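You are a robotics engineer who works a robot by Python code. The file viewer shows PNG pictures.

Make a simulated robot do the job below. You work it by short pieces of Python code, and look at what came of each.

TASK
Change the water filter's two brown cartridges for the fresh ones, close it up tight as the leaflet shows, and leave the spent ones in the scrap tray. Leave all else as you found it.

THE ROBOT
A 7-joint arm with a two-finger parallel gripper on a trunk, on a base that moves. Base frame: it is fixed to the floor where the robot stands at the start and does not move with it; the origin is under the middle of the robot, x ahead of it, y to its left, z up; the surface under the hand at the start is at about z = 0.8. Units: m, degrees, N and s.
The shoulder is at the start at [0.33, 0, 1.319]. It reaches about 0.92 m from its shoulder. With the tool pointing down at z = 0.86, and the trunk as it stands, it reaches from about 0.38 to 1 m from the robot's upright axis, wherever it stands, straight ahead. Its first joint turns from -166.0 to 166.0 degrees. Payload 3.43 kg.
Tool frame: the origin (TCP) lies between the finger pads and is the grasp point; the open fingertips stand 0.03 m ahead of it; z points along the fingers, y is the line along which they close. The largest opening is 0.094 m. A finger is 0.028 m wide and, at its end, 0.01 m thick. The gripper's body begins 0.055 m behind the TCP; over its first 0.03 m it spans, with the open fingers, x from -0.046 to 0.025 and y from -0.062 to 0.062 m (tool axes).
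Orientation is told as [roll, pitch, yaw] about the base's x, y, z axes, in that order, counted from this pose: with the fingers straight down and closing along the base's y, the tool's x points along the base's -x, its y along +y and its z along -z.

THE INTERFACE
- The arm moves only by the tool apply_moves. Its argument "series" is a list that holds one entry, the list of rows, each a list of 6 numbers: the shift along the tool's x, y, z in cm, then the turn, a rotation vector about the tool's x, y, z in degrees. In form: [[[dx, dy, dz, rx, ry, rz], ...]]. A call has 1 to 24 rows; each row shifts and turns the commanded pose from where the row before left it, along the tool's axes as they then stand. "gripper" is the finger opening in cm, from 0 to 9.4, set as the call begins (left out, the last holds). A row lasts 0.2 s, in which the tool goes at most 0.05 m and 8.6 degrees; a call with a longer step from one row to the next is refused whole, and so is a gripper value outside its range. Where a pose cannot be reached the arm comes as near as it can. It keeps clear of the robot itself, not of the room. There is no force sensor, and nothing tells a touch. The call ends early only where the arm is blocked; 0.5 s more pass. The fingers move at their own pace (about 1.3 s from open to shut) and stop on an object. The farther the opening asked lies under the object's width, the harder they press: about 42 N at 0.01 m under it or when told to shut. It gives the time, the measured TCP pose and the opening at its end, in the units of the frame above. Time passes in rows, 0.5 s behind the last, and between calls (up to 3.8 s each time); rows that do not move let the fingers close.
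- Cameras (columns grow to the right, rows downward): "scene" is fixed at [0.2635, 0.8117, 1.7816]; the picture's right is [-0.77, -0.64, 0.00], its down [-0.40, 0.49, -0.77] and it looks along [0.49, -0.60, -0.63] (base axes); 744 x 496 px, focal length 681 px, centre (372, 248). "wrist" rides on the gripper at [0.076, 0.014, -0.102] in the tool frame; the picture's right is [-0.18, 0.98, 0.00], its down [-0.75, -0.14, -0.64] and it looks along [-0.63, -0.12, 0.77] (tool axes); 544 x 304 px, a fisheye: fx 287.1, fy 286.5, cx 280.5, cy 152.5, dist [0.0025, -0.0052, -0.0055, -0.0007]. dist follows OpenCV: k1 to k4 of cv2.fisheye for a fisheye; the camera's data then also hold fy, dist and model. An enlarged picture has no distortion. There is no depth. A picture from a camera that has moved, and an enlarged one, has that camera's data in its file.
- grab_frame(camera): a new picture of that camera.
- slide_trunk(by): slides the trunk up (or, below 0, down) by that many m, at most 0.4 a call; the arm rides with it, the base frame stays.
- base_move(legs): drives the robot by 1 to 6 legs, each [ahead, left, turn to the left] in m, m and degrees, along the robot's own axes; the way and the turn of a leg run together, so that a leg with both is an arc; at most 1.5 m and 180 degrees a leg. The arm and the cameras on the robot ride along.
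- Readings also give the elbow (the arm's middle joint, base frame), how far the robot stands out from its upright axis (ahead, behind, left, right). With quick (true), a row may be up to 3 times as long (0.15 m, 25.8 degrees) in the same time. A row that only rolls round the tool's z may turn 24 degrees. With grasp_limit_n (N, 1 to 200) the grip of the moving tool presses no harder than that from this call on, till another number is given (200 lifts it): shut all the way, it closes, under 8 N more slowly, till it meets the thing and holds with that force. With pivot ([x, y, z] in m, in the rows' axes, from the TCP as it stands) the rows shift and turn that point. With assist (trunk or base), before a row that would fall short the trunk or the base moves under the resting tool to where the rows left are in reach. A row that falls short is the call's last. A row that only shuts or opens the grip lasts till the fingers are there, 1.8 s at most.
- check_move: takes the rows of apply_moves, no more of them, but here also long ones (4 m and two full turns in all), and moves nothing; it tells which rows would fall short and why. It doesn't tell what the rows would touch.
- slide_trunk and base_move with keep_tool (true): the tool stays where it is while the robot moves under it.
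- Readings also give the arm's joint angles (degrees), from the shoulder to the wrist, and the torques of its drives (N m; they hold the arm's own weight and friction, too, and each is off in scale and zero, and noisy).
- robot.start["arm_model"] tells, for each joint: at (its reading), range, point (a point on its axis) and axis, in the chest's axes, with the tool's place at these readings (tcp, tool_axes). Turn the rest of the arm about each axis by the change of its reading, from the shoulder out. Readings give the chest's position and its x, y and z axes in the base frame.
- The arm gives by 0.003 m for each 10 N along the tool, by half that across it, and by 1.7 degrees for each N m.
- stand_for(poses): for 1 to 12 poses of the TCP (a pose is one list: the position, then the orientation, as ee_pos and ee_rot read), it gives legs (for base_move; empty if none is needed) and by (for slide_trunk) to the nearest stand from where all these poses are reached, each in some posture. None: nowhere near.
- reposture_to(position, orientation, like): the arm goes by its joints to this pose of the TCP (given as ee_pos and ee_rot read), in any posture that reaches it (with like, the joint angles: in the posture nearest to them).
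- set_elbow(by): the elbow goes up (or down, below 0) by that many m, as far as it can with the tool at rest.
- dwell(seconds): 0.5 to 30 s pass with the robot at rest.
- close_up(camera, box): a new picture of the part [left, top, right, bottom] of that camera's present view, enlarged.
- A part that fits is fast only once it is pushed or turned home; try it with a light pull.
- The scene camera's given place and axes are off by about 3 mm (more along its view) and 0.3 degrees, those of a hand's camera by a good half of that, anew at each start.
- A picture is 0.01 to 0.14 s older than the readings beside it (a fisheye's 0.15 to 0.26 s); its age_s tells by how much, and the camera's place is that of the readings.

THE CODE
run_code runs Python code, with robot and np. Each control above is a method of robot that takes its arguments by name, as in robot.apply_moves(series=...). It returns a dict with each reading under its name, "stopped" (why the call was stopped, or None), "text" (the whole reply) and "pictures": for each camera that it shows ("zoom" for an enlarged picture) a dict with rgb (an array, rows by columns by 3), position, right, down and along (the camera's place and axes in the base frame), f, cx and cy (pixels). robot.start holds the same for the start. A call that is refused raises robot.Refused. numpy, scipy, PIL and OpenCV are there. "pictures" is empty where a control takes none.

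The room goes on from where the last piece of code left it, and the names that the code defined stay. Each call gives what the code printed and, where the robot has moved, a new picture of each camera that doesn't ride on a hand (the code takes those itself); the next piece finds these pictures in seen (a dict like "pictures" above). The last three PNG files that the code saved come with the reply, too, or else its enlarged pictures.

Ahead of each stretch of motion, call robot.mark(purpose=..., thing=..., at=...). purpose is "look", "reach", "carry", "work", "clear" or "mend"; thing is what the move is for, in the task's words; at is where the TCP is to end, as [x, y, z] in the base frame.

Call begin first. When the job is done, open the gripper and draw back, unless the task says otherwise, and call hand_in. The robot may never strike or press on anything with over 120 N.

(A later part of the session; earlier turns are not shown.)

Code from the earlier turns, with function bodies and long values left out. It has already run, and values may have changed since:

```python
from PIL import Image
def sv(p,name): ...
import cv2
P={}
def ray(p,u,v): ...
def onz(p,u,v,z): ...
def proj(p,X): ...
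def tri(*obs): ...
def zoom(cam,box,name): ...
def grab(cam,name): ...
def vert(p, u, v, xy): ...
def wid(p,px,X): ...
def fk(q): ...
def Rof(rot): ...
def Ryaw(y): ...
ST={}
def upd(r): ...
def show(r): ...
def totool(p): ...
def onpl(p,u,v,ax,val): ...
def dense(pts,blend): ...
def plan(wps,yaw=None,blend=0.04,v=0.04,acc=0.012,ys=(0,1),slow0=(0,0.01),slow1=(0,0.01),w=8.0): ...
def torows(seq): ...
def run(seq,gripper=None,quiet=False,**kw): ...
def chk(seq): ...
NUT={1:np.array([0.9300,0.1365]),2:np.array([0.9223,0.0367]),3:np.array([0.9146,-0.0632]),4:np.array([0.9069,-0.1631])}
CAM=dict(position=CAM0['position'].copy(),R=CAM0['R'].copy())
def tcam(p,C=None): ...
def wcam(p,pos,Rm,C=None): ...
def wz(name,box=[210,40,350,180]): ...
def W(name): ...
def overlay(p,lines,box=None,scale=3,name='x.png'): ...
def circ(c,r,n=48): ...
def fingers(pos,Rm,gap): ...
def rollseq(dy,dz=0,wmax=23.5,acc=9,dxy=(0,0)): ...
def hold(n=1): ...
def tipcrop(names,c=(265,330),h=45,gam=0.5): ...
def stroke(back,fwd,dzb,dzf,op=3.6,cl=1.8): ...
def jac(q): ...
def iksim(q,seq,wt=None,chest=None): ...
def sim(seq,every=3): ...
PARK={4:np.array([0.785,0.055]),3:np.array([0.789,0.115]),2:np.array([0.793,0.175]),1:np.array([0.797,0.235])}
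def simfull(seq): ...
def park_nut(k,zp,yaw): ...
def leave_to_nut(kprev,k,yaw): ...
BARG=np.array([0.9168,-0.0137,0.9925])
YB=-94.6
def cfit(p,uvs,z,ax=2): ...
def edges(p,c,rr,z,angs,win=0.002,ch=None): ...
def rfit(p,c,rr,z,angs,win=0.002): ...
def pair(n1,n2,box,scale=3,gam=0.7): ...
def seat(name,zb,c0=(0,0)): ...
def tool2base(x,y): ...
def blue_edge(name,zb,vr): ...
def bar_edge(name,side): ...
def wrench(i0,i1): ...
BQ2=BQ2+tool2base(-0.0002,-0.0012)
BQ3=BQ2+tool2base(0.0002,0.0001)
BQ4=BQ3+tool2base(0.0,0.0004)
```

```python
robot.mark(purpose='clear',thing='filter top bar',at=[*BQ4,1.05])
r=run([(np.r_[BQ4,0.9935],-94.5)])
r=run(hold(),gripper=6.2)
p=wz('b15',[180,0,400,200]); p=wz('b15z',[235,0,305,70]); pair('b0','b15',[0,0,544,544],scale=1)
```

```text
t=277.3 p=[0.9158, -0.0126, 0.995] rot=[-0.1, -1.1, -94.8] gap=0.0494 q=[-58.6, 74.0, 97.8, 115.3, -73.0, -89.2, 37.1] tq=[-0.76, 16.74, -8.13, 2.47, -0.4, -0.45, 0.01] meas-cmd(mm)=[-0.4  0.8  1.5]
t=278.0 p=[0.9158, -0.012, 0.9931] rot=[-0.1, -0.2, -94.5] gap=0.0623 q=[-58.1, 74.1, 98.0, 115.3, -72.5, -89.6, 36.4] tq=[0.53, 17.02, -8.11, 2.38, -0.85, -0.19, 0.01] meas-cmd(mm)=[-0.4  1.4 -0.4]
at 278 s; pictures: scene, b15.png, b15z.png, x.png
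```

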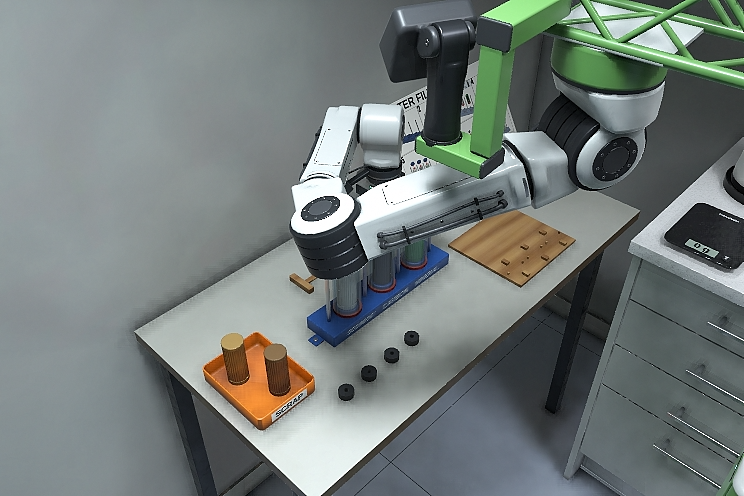

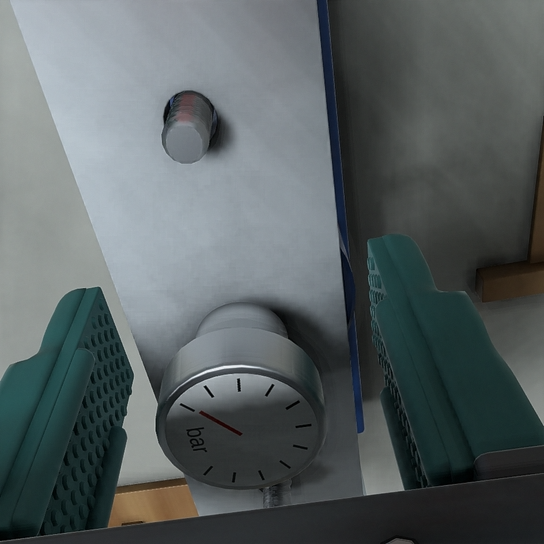

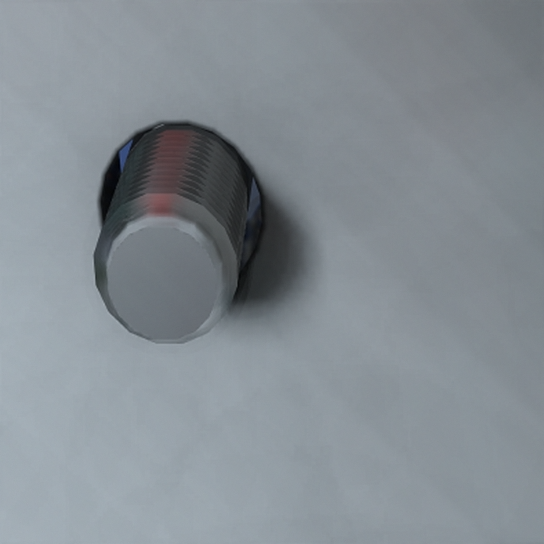

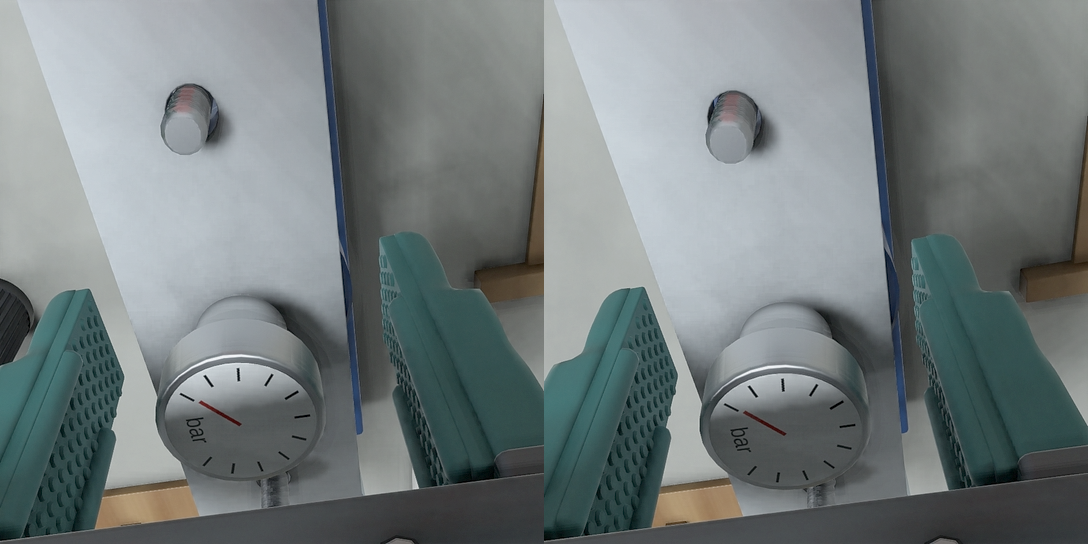

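```python
def bar_plane(name,xs,z0=0.0222):
    im=cv2.GaussianBlur(P[name]['rgb'].astype(np.float32),(0,0),0.8); tt=tcam(P[name]); out=[]
    for x in xs:
        yy=[]
        for side in (-1,1):
            ys=side*np.linspace(0.023,0.0272,85); uv=proj(tt,np.c_[np.full(85,x),ys,np.full(85,z0)]).astype(np.float32)
            val=cv2.remap(im,uv[None,:,0],uv[None,:,1],cv2.INTER_LINEAR)[0]; k=np.linalg.norm(np.gradient(val,axis=0),axis=1).argmax(); yy.append(ys[k])
        w_=yy[1]-yy[0]; d=(z0-CAM['position'][2])*0.05/w_+CAM['position'][2]; out.append(round(d*1000,1))
    return out
xs=[0.06,0.05,0.04,0.03,0.02,-0.05,-0.055]
for n in ('b0','b1','b2','b9','b10','b11','b13','b14','b15'): print(n,bar_plane(n,xs))
w=grab('wrist','b15f'); p=zoom('scene',[305,255,425,335],'s_b15')
```

```text
b0 [np.float64(21.7), np.float64(21.2), np.float64(21.5), np.float64(21.2), np.float64(21.2), np.float64(17.8), np.float64(20.0)]
b1 [np.float64(20.1), np.float64(20.3), np.float64(19.9), np.float64(20.4), np.float64(19.9), np.float64(18.0), np.float64(16.8)]
b2 [np.float64(20.1), np.float64(20.3), np.float64(19.9), np.float64(20.1), np.float64(19.9), np.float64(19.2), np.float64(17.5)]
b9 [np.float64(20.6), np.float64(20.5), np.float64(20.9), np.float64(20.7), np.float64(20.7), np.float64(19.8), np.float64(18.5)]
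b10 [np.float64(19.7), np.float64(19.7), np.float64(19.7), np.float64(20.1), np.float64(20.0), np.float64(20.1), np.float64(19.0)]
b11 [np.float64(19.4), np.float64(19.4), np.float64(19.5), np.float64(20.0), np.float64(20.0), np.float64(20.5), np.float64(19.3)]
b13 [np.float64(19.5), np.float64(19.4), np.float64(19.5), np.float64(20.0), np.float64(20.0), np.float64(20.1), np.float64(19.0)]
b14 [np.float64(19.5), np.float64(19.7), np.float64(19.5), np.float64(20.0), np.float64(20.1), np.float64(20.1), np.float64(19.0)]
b15 [np.float64(19.0), np.float64(18.7), np.float64(19.1), np.float64(19.1), np.float64(19.1), np.float64(19.7), np.float64(19.1)]
at 278 s; pictures: b15f.png, s_b15.png
```

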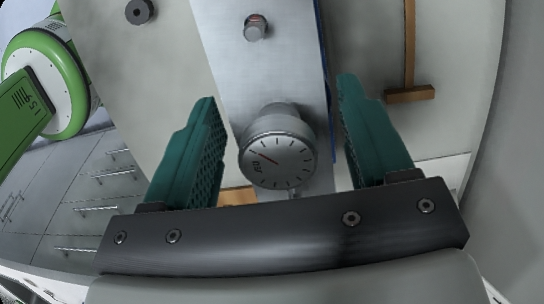

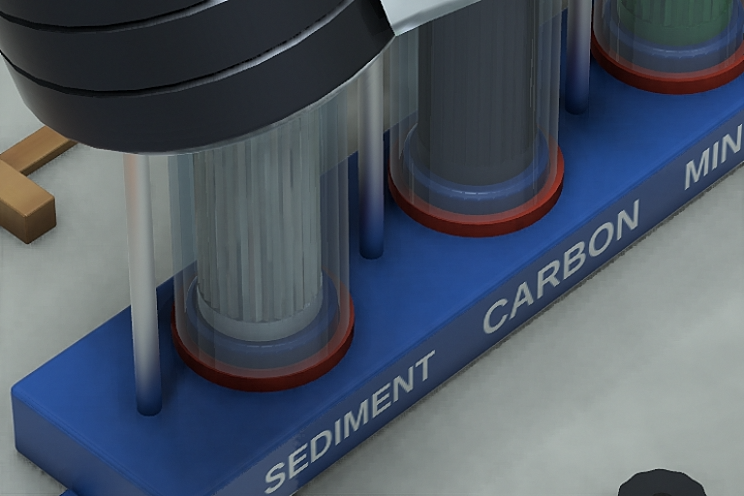

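```python
for n,uv in (('b0',(184,134)),('b1',(181,136)),('b15',(185,142)),('b14',(187,140))):
    t=tcam(P[n]); z=0.004
    c,rr,sd,k=rfit(t,onpl(t,*uv,2,z)[:2],0.0033,z,np.arange(130,240,5),0.0006)
    hc=rfit(t,(0.049,0),0.005,0.021,np.arange(-70,100,6),0.001)
    print(n,'tip',c,rr,sd,k,'hole',hc)
pair('b0','b15',[150,75,230,175],scale=8)
```

```text
b0 tip [0.0516 0.0004] 0.00383 4e-05 21 hole (array([0.05  , 0.0001]), np.float64(0.00504), 7e-05, 29)
b1 tip [ 0.0514 -0.0001] 0.0039 4e-05 22 hole (array([ 0.0497, -0.0002]), np.float64(0.0052), 6e-05, 26)
b15 tip [0.0502 0.0003] 0.00393 3e-05 20 hole (array([ 0.049 , -0.0004]), np.float64(0.00508), 5e-05, 23)
b14 tip [0.0504 0.0006] 0.00392 4e-05 19 hole (array([ 0.049 , -0.0003]), np.float64(0.00526), 7e-05, 26)
at 278 s; pictures: x.png
```

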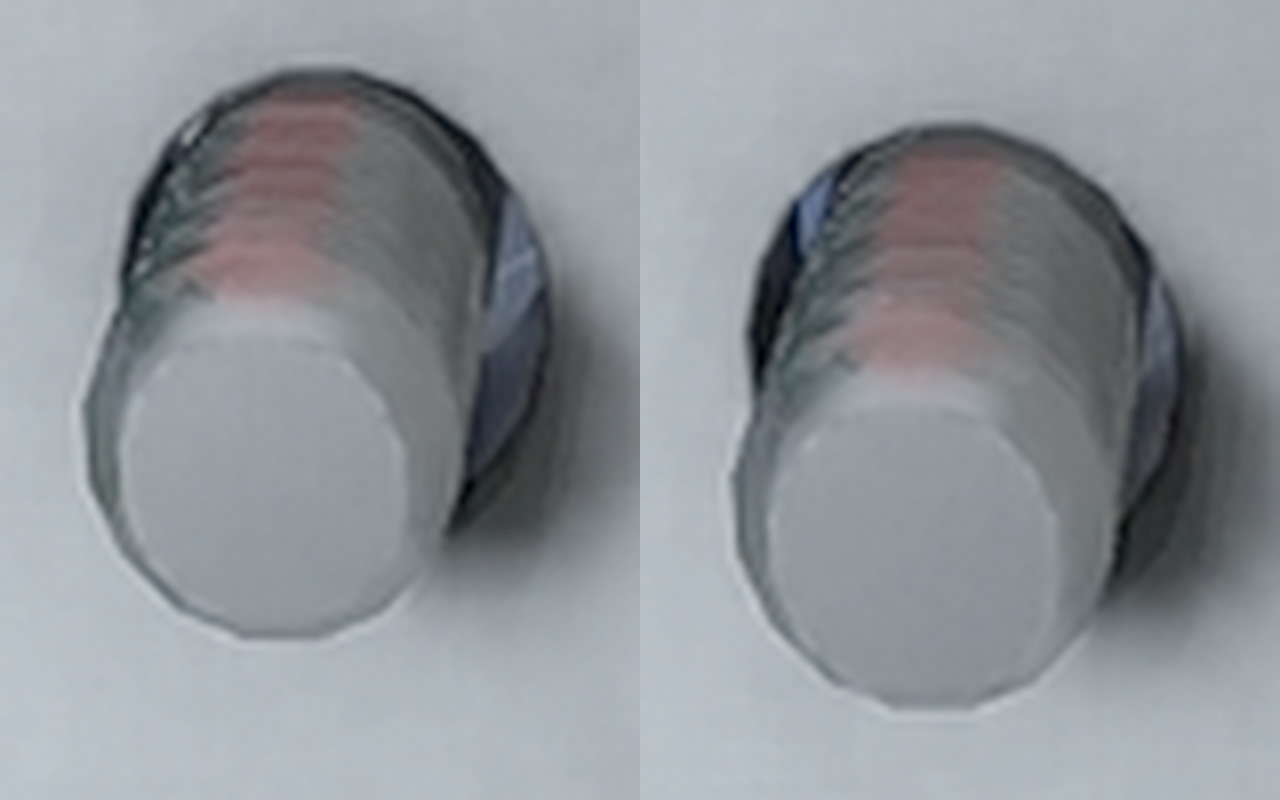

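```python
def to_parked(k,yaw,z0=1.075,op=4.4):
    seq=plan([[*ST['cp'][:2],z0],[*PARK[k],1.04],[*PARK[k],0.838]],yaw=yaw,blend=[0.035,0.09],ys=(0.12,0.9),slow0=(0.012,0.012),slow1=(0.025,0.013),w=8.4); sim(seq)
    return seq
seq=to_parked(2,-10)
for (p_,y_) in seq: print(np.round(p_,3),round(y_))
robot.mark(purpose='reach',thing='filter nut 2',at=[*PARK[2],0.838])
r=run(seq[:5]+[],) if False else None
```

```text
19 rows; q end [-106.   59.  116.  114.  -51.  -82.   -8.] elbow end [0.497 0.309 1.113] elbow min z 1.113 at [0.497 0.309 1.113] j7 [-11.  36.] j6 [-95. -82.] j4 [114. 129.]
[ 0.916 -0.013  1.001] -94
[ 0.916 -0.013  1.015] -94
[ 0.916 -0.013  1.039] -94
[ 0.908 -0.001  1.068] -93
[0.888 0.029 1.067] -87
[0.873 0.053 1.063] -79
[0.858 0.076 1.058] -71
[0.842 0.1   1.054] -63
[0.827 0.122 1.048] -55
[0.814 0.143 1.035] -46
[0.803 0.16  1.016] -38
[0.796 0.17  0.99 ] -30
[0.793 0.175 0.963] -22
[0.793 0.175 0.931] -14
[0.793 0.175 0.896] -10
[0.793 0.175 0.871] -10
[0.793 0.175 0.857] -10
[0.793 0.175 0.845] -10
[0.793 0.175 0.838] -10
at 278 s; pictures: none, as the robot has not moved
```

```python
def hover_parked(k,yaw,z0=1.075,gripper=None):
    seq=plan([[*ST['cp'][:2],z0],[*PARK[k],1.04],[*PARK[k],0.88]],yaw=yaw,blend=[0.035,0.09],ys=(0.12,0.98),slow0=(0.012,0.012),w=8.4); sim(seq)
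    robot.mark(purpose='reach',thing=f'filter nut {k}',at=[*PARK[k],0.838])
    r=run(seq,gripper=gripper); p=wz(f'hp{k}',[210,20,350,160])
    t=tcam(p); c=rfit(t,(0,0),0.0146,0.063,np.arange(75,286,5),0.003); print('nut in tool',c)
    return c
c=hover_parked(2,-10)
p=zoom('scene',[300,175,460,285],'s_bar_now')
```

```text
17 rows; q end [-105.   62.  112.  118.  -55.  -86.  -10.] elbow end [0.498 0.319 1.13 ] elbow min z 1.13 at [0.498 0.319 1.13 ] j7 [-11.  36.] j6 [-95. -86.] j4 [116. 129.]
t=281.8 p=[0.7928, 0.1766, 0.8786] rot=[-0.1, 0.1, -10.4] gap=0.0623 q=[-105.8, 61.3, 112.5, 118.0, -54.5, -85.8, -8.9] tq=[-0.57, 13.31, -7.05, 4.97, -0.92, -0.02, 0.06] meas-cmd(mm)=[-0.2  1.6 -1.4]
nut in tool (array([0.0012, 0.0001]), np.float64(0.01445), 0.00018, 42)
at 282 s; pictures: scene, hp2.png, s_bar_now.png
```

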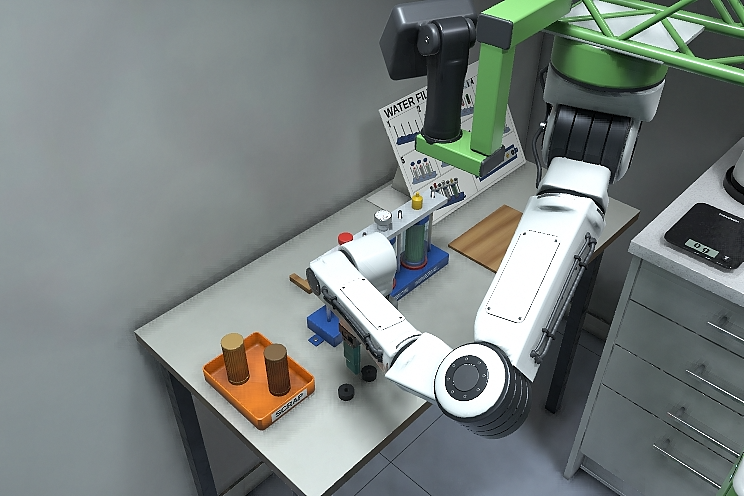

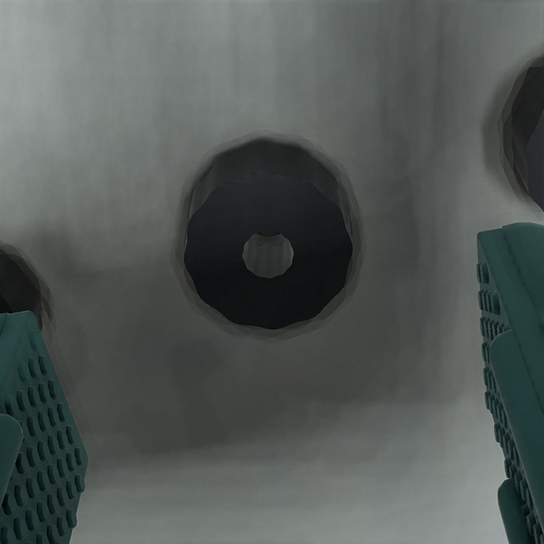

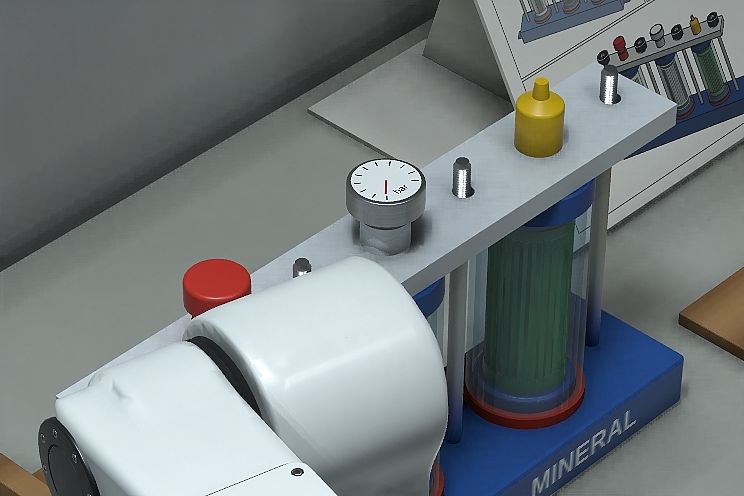

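```python
p=zoom('scene',[300,205,400,285],'s_top_now'); p=zoom('scene',[360,175,480,255],'s_top2_now')
def blend(n1,n2):
    A=P[n1]['rgb'].mean(2); B=P[n2]['rgb'].mean(2); return np.dstack([A,B,B]).astype(np.uint8)
Image.fromarray(np.vstack([blend('s_top','s_top_now'),blend('s_top2','s_top2_now')])).resize((1116,1488),Image.LANCZOS).save('x.png')
```

```text
at 282 s; pictures: s_top_now.png, s_top2_now.png, x.png
```

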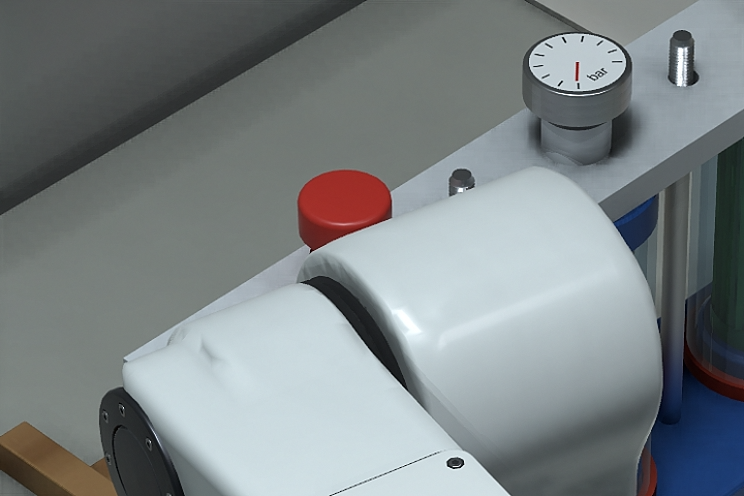

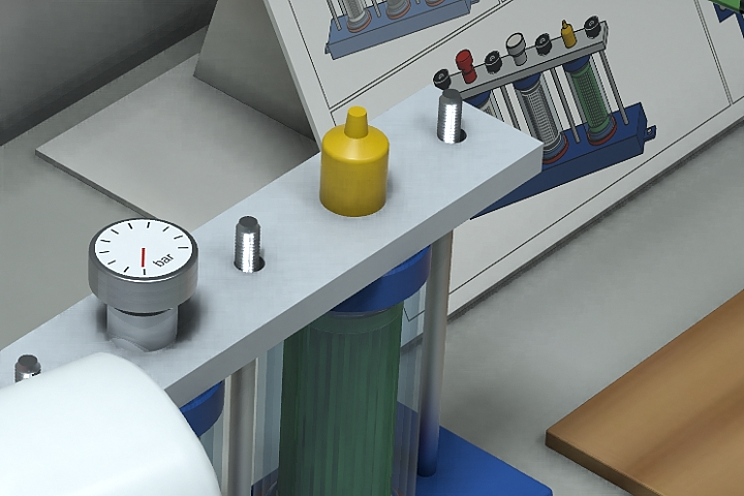

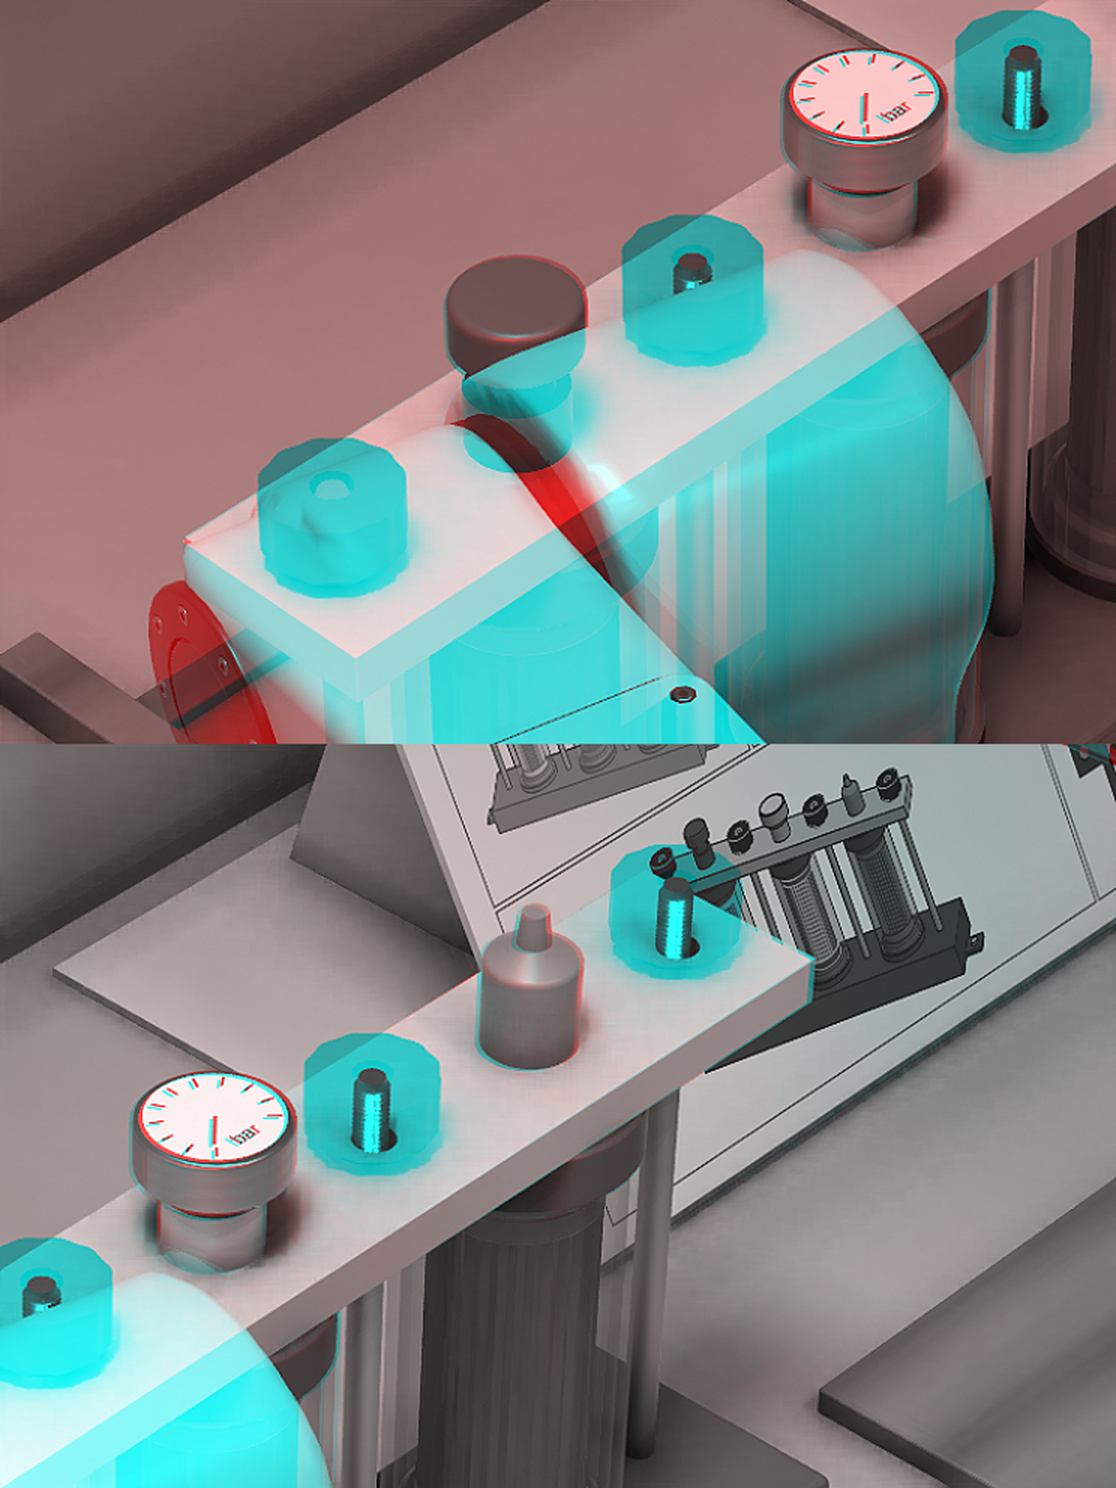

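```python
def nutfit(name,z,c0=(0,0),angs=np.arange(90,271,3),win=0.002):
    t=tcam(P[name]); c=np.array(c0,float); rr=0.0146
    for w_ in (win,0.0009):
        uv=edges(t,c,rr,z,angs,w_); c,rr,sd=cfit(t,uv,z)
        X=np.array([onpl(t,u,v,2,z) for u,v in uv])[:,:2]; uv=uv[np.abs(np.linalg.norm(X-c,axis=1)-rr)<0.0005]; c,rr,sd=cfit(t,uv,z)
    return c,rr,sd,len(uv)
for n,z in (('w2a',0.076),('w3',0.018),('w14',0.061),('hov2',0.0635),('hov1',0.064),('hp2',0.063)):
    print(n,z,nutfit(n,z,c0=(0.0,-0.002) if n=='w2a' else (0.0005,0)))
```

```text
w2a 0.076 (array([-0.0007, -0.002 ]), np.float64(0.01461), 0.0002, 59)
w3 0.018 (array([-0., -0.]), np.float64(0.01485), 0.00021, 59)
w14 0.061 (array([ 0.    , -0.0003]), np.float64(0.01461), 0.00019, 61)
hov2 0.0635 (array([ 0.0008, -0.0004]), np.float64(0.01467), 0.00019, 61)
hov1 0.064 (array([0.0006, 0.0006]), np.float64(0.0145), 0.00018, 61)
hp2 0.063 (array([0.0012, 0.0002]), np.float64(0.01445), 0.00018, 61)
at 282 s; pictures: none, as the robot has not moved
```

```python
def pick_parked(k,dx,dy):
    G=ST['cp'][:2]+tool2base(dx,dy)
    r=run(plan([[*G,0.862],[*G,0.838]],blend=0.008,v=0.018,slow1=(0.02,0.011)),gripper=4.2)
    r=run(hold(),gripper=1.8); wz(f'g{k}')
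    t=tcam(P[f'g{k}']); print('in hand',[ (z,nutfit(f'g{k}',z,angs=np.arange(130,231,3))[:2]) for z in (0.021,)])
def carry_to_rod(k,yaw,xy):
    seq=plan([[*ST['cp'][:2],1.03],[*xy,1.095],[*xy,1.037]],yaw=yaw,blend=[0.10,0.04],ys=(0.03,0.9),slow0=(0.01,0.012),slow1=(0.015,0.009),w=8.4); sim(seq)
    robot.mark(purpose='carry',thing=f'filter nut {k}',at=[*xy,1.013])
    r=run(seq); print(r['elbow']); wz(f'hr{k}',[210,20,350,160])
pick_parked(2,0.0008,0.0002)
carry_to_rod(2,85.5,NUT[2]+[0,-0.0005])
p=wz('hr2z',[245,45,315,115])
```

```text
t=283.2 p=[0.7929, 0.1761, 0.8369] rot=[-0.3, 0.0, -9.9] gap=0.0422 q=[-106.2, 58.6, 116.3, 113.0, -50.9, -81.7, -7.3] tq=[-0.13, 13.15, -6.03, 5.1, -0.86, 0.03, 0.0] meas-cmd(mm)=[ 0.7  0.8 -1.1]
t=284.0 p=[0.7918, 0.1773, 0.8378] rot=[-0.3, 0.0, -9.9] gap=0.0275 q=[-106.3, 58.7, 116.3, 113.0, -50.9, -81.6, -7.1] tq=[-0.07, 12.88, -6.82, 5.18, -0.94, -0.06, -0.01] meas-cmd(mm)=[-0.4  2.  -0.2]
in hand [(0.021, (array([-0.0013, -0.0002]), np.float64(0.01439)))]
19 rows; q end [ -63.   51.   73.  117.  -58. -120. -125.] elbow end [0.713 0.248 1.095] elbow min z 1.095 at [0.713 0.248 1.095] j7 [-128.   -8.] j6 [-124.  -82.] j4 [114. 129.]
t=288.3 p=[0.9206, 0.0362, 1.0364] rot=[0.2, -0.1, 85.3] gap=0.0275 q=[-64.7, 76.2, 93.0, 115.9, -76.4, -93.5, -136.4] tq=[-0.42, 17.43, -8.92, 2.11, -1.1, -0.14, -0.02] meas-cmd(mm)=[-0.5  0.9 -0.6]
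[0.7376, 0.3115, 1.2273]
at 288 s; pictures: scene, g2.png, hr2.png, hr2z.png
```

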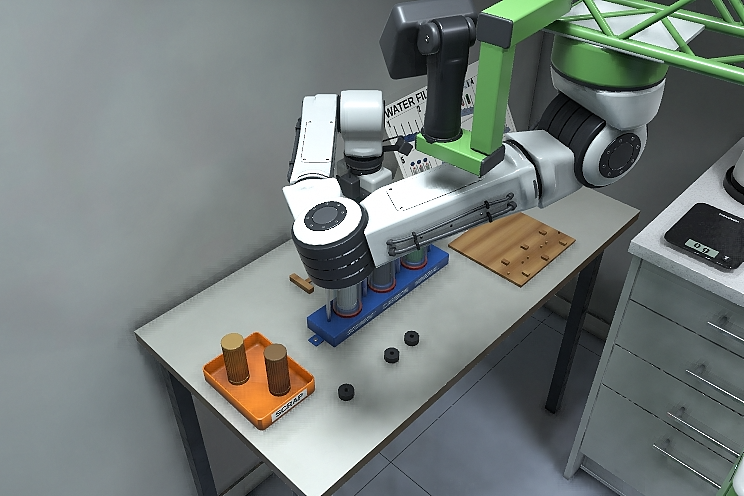

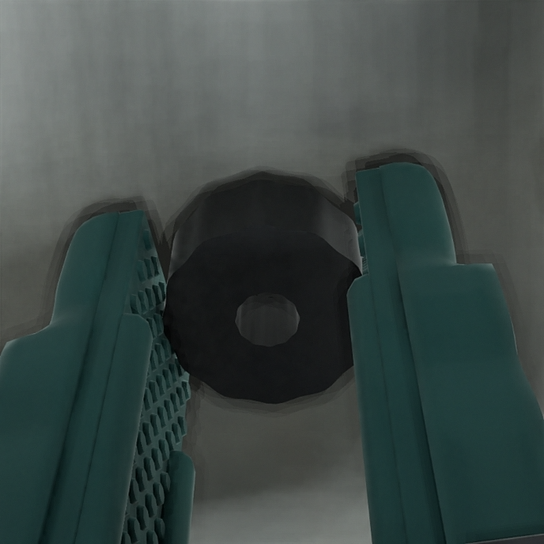

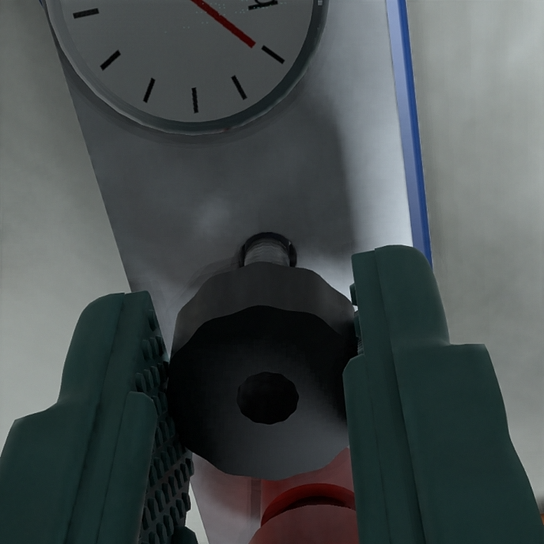

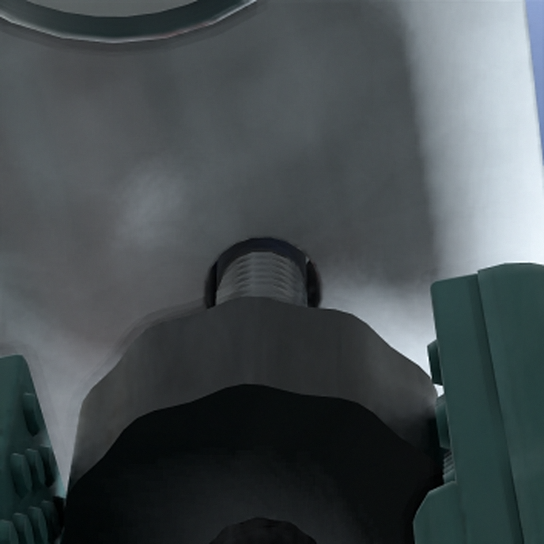

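```python
t=tcam(P['hr2z'])
for z in (0.064,0.0655,0.067):
    print(z,'barhole',rfit(t,(0.001,-0.0003),0.005,z,np.arange(-80,81,5),0.0012),'shaft sides',onpl(t,217,295,2,z-0.002),onpl(t,308,295,2,z-0.002))
g_=tcam(P['g2']); 
for z in (0.0195,0.021): print(z,onpl(g_,267,320,2,z))
overlay(t,[(circ([0,0,0.0655],0.004),(255,255,0)),(circ([0,0,0.060],0.004),(255,255,0)),(circ([0.001,0,0.0655],0.005),(0,255,0))],box=[170,200,360,340],scale=6)
```

```text
0.064 barhole (array([-0.0001, -0.0001]), np.float64(0.00503), 4e-05, 31) shaft sides [ 0.0012 -0.0039  0.062 ] [-0.0002  0.0039  0.062 ]
0.0655 barhole (array([ 0.0017, -0.0002]), np.float64(0.00353), 0.00034, 33) shaft sides [ 0.0005 -0.0041  0.0635] [-0.001   0.0038  0.0635]
0.067 barhole (array([ 0.0027, -0.0005]), np.float64(0.00335), 0.00034, 33) shaft sides [-0.0002 -0.0042  0.065 ] [-0.0017  0.0036  0.065 ]
0.0195 [-0.0001  0.      0.0195]
0.021 [-0.001  -0.0002  0.021 ]
at 288 s; pictures: x.png
```

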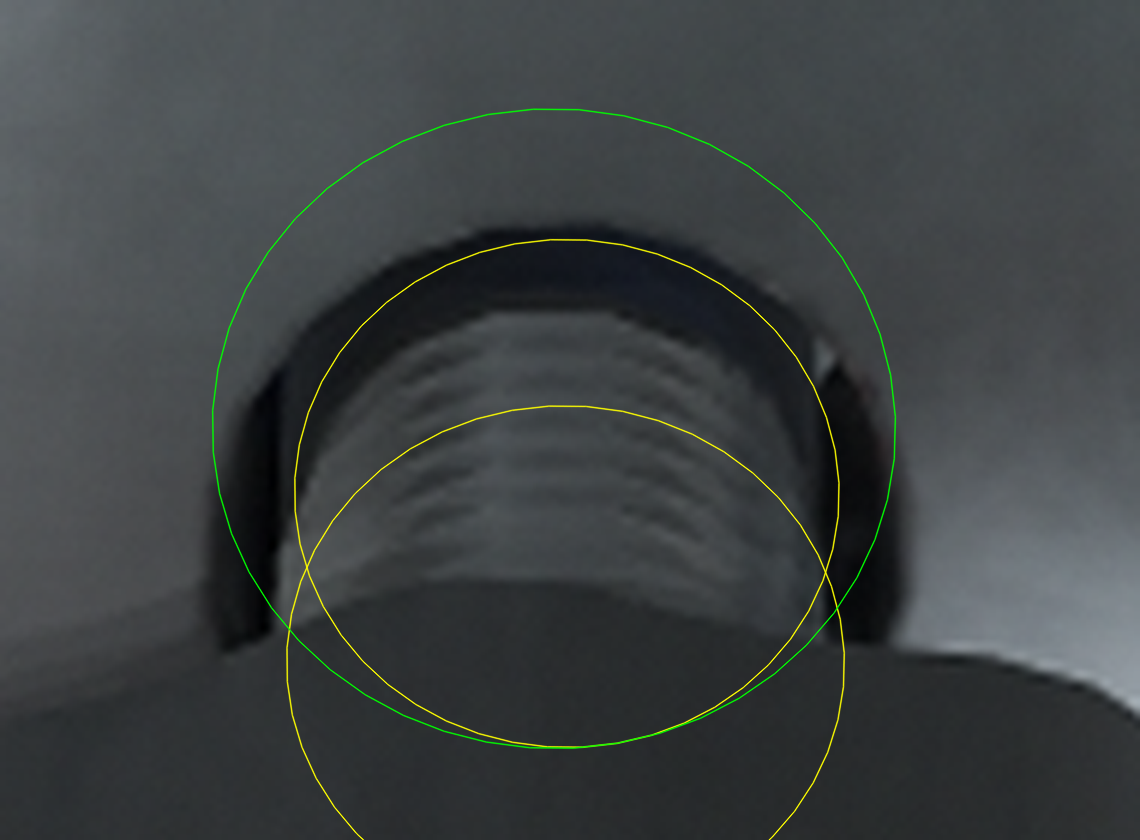

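```python
Q=ST['cp'][:2]+tool2base(-0.0005,-0.0001)
r=run(plan([[*Q,1.034],[*Q,1.021]],blend=0.002,v=0.005)); print(wrench(-2,-1))
p=wz('in2')
```

```text
t=289.4 p=[0.9194, 0.0359, 1.0196] rot=[0.2, 0.0, 85.3] gap=0.0275 q=[-65.0, 74.7, 94.6, 115.3, -74.5, -92.5, -135.9] tq=[-0.43, 16.71, -8.47, 2.07, -0.8, -0.12, 0.04] meas-cmd(mm)=[-1.9  0.1 -1.4]
[ 0.3677 -0.0137  2.4269 -0.0562  0.2024  0.0586]
at 289 s; pictures: scene, in2.png
```

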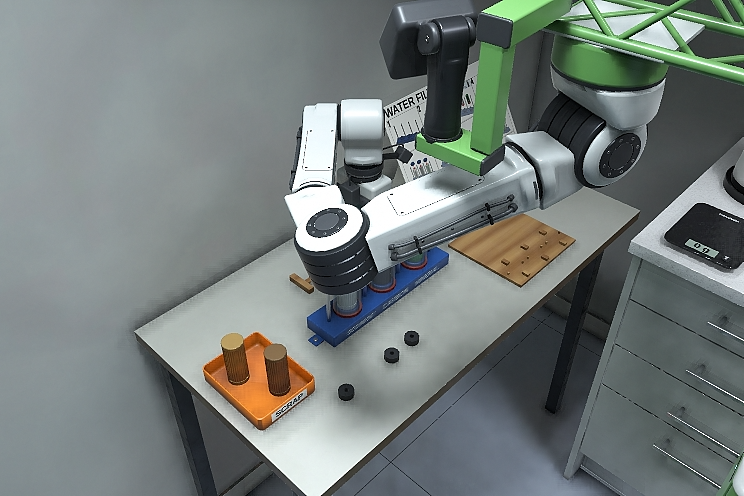

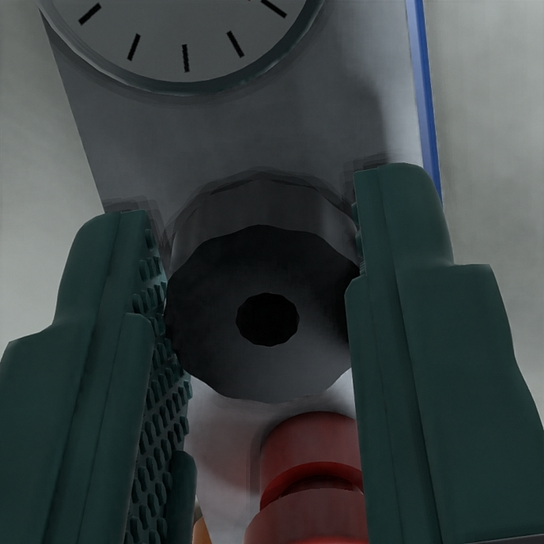

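```python
r=run([(np.r_[Q,z],ST['cyaw']) for z in (1.017,1.014,1.0128)]); p=wz('m2_0'); print(wrench(-2,-1))
robot.mark(purpose='work',thing='filter nut 2: screw on',at=[*Q,1.011])
r=run(rollseq(-290,-0.001)); p=wz('m2_1'); print(r['elbow'])
tipcrop(['m2_0','m2_1'],c=(265,318),h=45)
```

```text
t=290.1 p=[0.9199, 0.0354, 1.0144] rot=[0.2, 0.2, 85.2] gap=0.0275 q=[-65.1, 74.3, 95.1, 115.1, -73.9, -92.2, -135.6] tq=[-0.29, 15.85, -6.96, 0.06, 0.21, 0.0, 0.04] meas-cmd(mm)=[-1.4 -0.4  1.6]
[-5.2275 -0.0833  7.4776 -0.2149 -0.5995  0.0014]
t=293.5 p=[0.9209, 0.0369, 1.0151] rot=[-0.2, 0.1, 155.6] gap=0.0275 q=[-63.1, 83.9, 101.9, 115.0, -79.2, -81.8, 151.1] tq=[0.66, 16.63, -6.82, 0.39, -0.43, 0.09, 0.06] meas-cmd(mm)=[-0.4  1.1  3.3]
[0.7485, 0.3117, 1.2695]
at 293 s; pictures: scene, m2_0.png, m2_1.png, x.png
```

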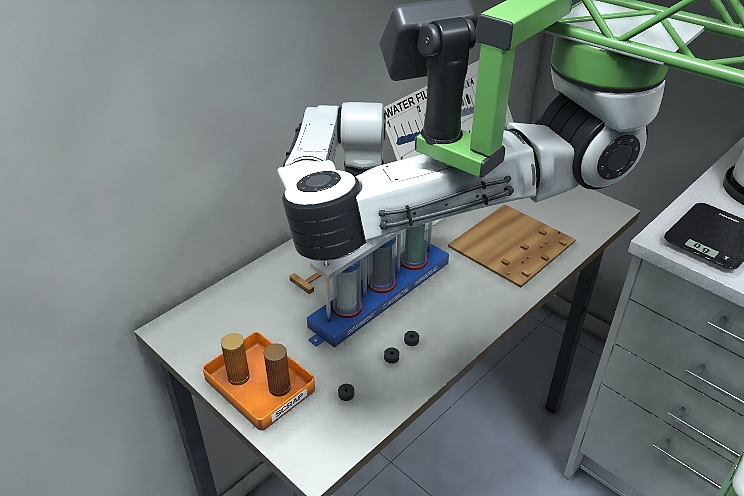

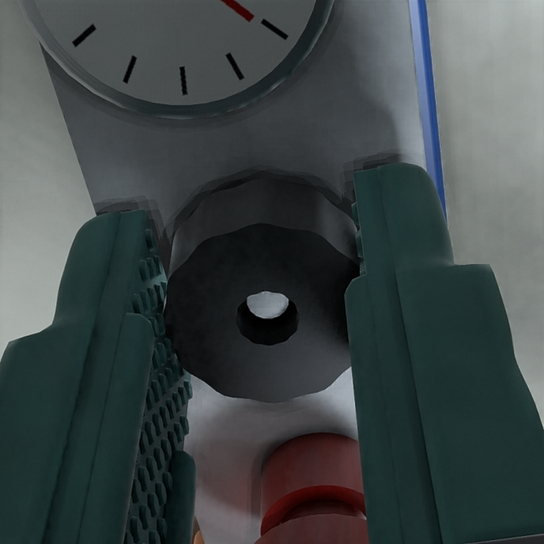

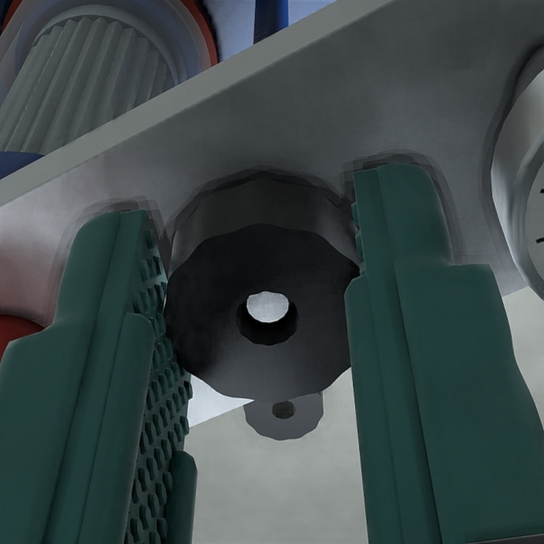

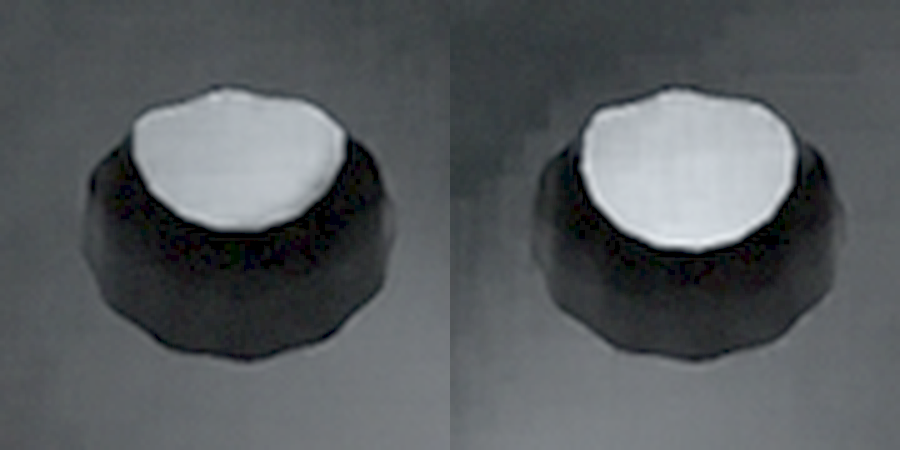

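```python
for n in (2,3):
    r=run(hold()+rollseq(290,0.0009),gripper=3.5); p=wz(f'm2_{n}b')
    r=run(hold()+rollseq(-290,-0.001),gripper=1.8); p=wz(f'm2_{n}')
tipcrop(['m2_2b','m2_2','m2_3b','m2_3'],c=(265,312),h=40)
```

```text
t=297.3 p=[0.9202, 0.0375, 1.0145] rot=[0.2, 0.1, 85.7] gap=0.0348 q=[-65.9, 67.6, 90.1, 115.3, -69.7, -99.4, -133.3] tq=[-0.54, 15.47, -8.35, 3.16, -0.86, -0.15, 0.03] meas-cmd(mm)=[-1.1  1.7  1.8]
t=301.3 p=[0.9198, 0.0373, 1.0108] rot=[0.1, -0.1, 155.3] gap=0.0276 q=[-63.4, 83.0, 101.6, 114.8, -78.9, -82.6, 151.8] tq=[0.63, 17.96, -9.33, -0.74, -0.32, 0.6, 0.03] meas-cmd(mm)=[-1.5  1.5 -0.9]
t=305.5 p=[0.9201, 0.0377, 1.0136] rot=[0.0, 0.0, 85.5] gap=0.0343 q=[-65.8, 68.5, 91.0, 115.2, -70.0, -98.3, -133.6] tq=[0.28, 17.13, -8.26, 1.98, -1.03, -0.14, 0.1] meas-cmd(mm)=[-1.2  1.9  1. ]
t=309.8 p=[0.9201, 0.0378, 1.0112] rot=[0.1, -0.6, 155.1] gap=0.0273 q=[-63.2, 82.7, 101.9, 114.6, -78.6, -82.7, 152.1] tq=[0.4, 18.0, -10.0, -0.06, -0.4, 0.66, 0.08] meas-cmd(mm)=[-1.2  2.  -0.4]
at 310 s; pictures: scene, m2_3b.png, m2_3.png, x.png
```

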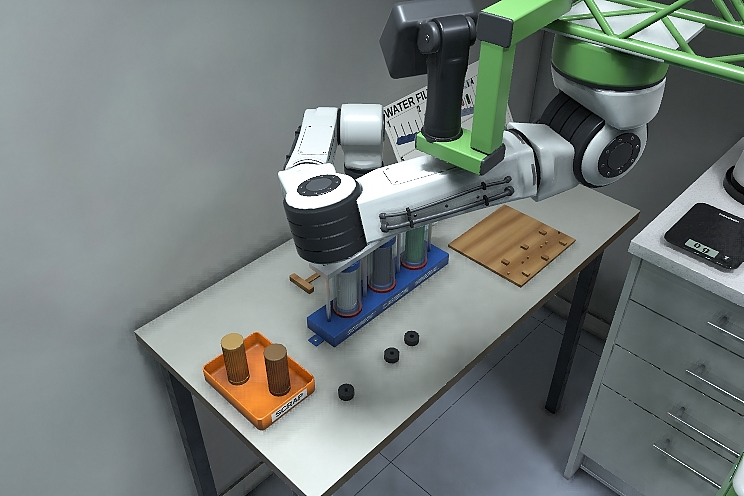

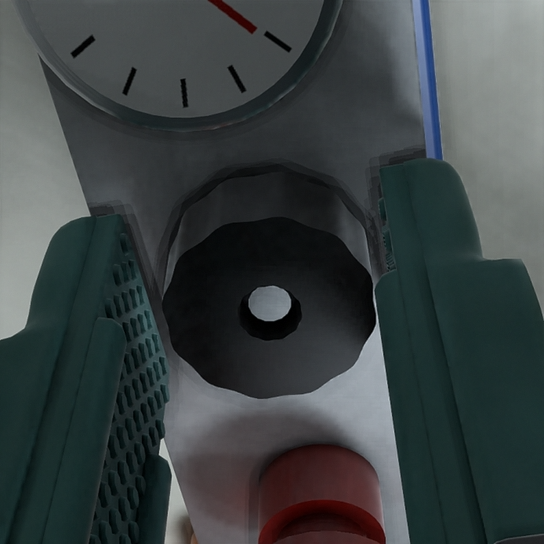

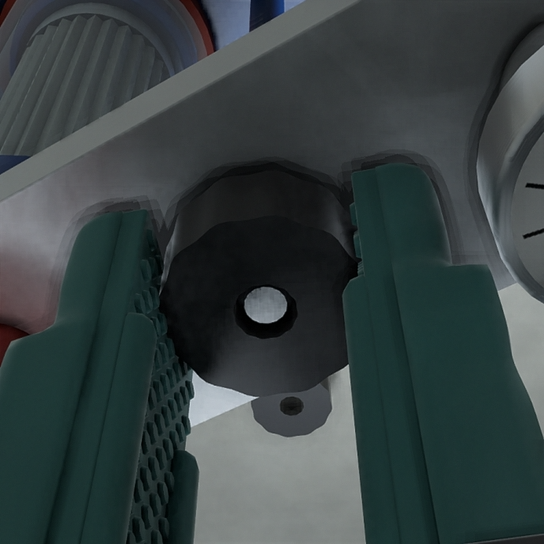

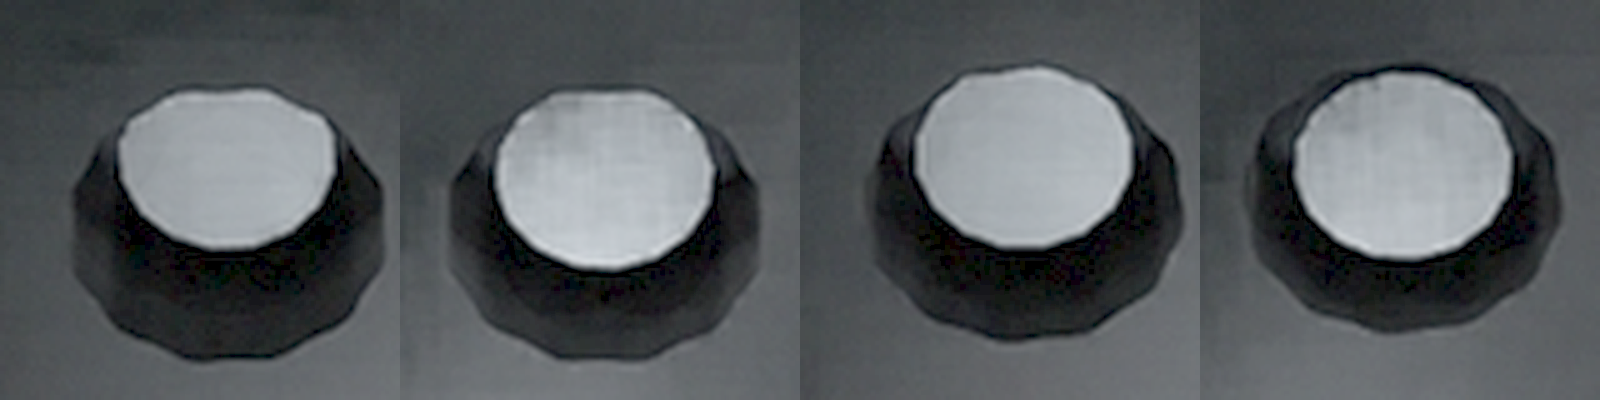

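```python
r=run(hold()+rollseq(290,0.0004),gripper=3.5); p=wz('m2_4b')
r=run(hold()+rollseq(-195,-0.0007),gripper=1.8); p=wz('m2_4')
tot=195
while tot<285:
    r=run([(ST['cp'].copy(),ST['cyaw']-7.5),(ST['cp'].copy(),ST['cyaw']-15)]); tot+=15
    t7=r['joint torques'][6]; print(tot,'t7',t7,'lag',round((r['ee_rot'][2]-ST['cyaw']+180)%360-180,1)); wz(f'm2_t{tot}')
    if t7>0.45: break
tipcrop(['m2_4b','m2_4',f'm2_t{tot}'],c=(265,312),h=45)
```

```text
t=313.7 p=[0.9214, 0.0367, 1.0115] rot=[0.1, 0.0, 85.4] gap=0.0348 q=[-65.7, 67.7, 90.3, 115.3, -69.5, -99.2, -133.3] tq=[-0.04, 16.08, -8.38, 2.82, -0.92, -0.02, 0.06] meas-cmd(mm)=[ 0.1  0.9 -0.5]
t=317.1 p=[0.9199, 0.0358, 1.0101] rot=[0.1, 0.0, -109.4] gap=0.0274 q=[-63.3, 83.3, 102.1, 114.9, -78.6, -81.9, 56.5] tq=[-0.35, 19.0, -9.43, -0.24, -0.34, 0.03, 0.26] meas-cmd(mm)=[-1.4  0.  -1.2]
t=317.8 p=[0.9199, 0.0358, 1.0101] rot=[0.1, -0.1, -124.4] gap=0.0277 q=[-63.7, 82.2, 100.5, 115.1, -78.5, -83.7, 71.8] tq=[-0.85, 17.81, -8.93, -0.11, 0.07, 0.27, 0.24] meas-cmd(mm)=[-1.4  0.  -1.2]
210 t7 0.24 lag 0.1
t=318.5 p=[0.92, 0.0359, 1.01] rot=[0.1, -0.4, -139.3] gap=0.0277 q=[-63.6, 83.0, 101.1, 114.9, -79.1, -82.8, 86.8] tq=[-0.13, 19.39, -9.7, -0.12, -0.39, -0.08, 0.34] meas-cmd(mm)=[-1.3  0.1 -1.3]
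225 t7 0.34 lag 0.2
t=319.2 p=[0.92, 0.0359, 1.01] rot=[0.1, -0.3, -154.3] gap=0.0277 q=[-63.3, 83.7, 101.8, 114.8, -79.6, -82.0, 101.6] tq=[-0.4, 19.37, -9.9, -0.08, 0.17, 0.23, 0.41] meas-cmd(mm)=[-1.3  0.1 -1.3]
240 t7 0.41 lag 0.2
t=319.9 p=[0.9201, 0.0359, 1.01] rot=[0.2, -0.3, -169.1] gap=0.0277 q=[-63.6, 81.5, 101.0, 114.5, -78.0, -83.7, 116.9] tq=[0.25, 18.79, -9.25, 0.11, 0.11, -0.09, 0.43] meas-cmd(mm)=[-1.2  0.1 -1.3]
255 t7 0.43 lag 0.4
t=320.6 p=[0.9203, 0.0359, 1.0099] rot=[0.1, -0.4, 175.8] gap=0.0278 q=[-63.3, 82.5, 101.7, 114.4, -78.6, -82.8, 131.7] tq=[-0.38, 19.08, -9.56, 0.22, -0.28, -0.02, 0.46] meas-cmd(mm)=[-1.   0.1 -1.4]
270 t7 0.46 lag 0.3
at 321 s; pictures: scene, m2_t255.png, m2_t270.png, x.png
```

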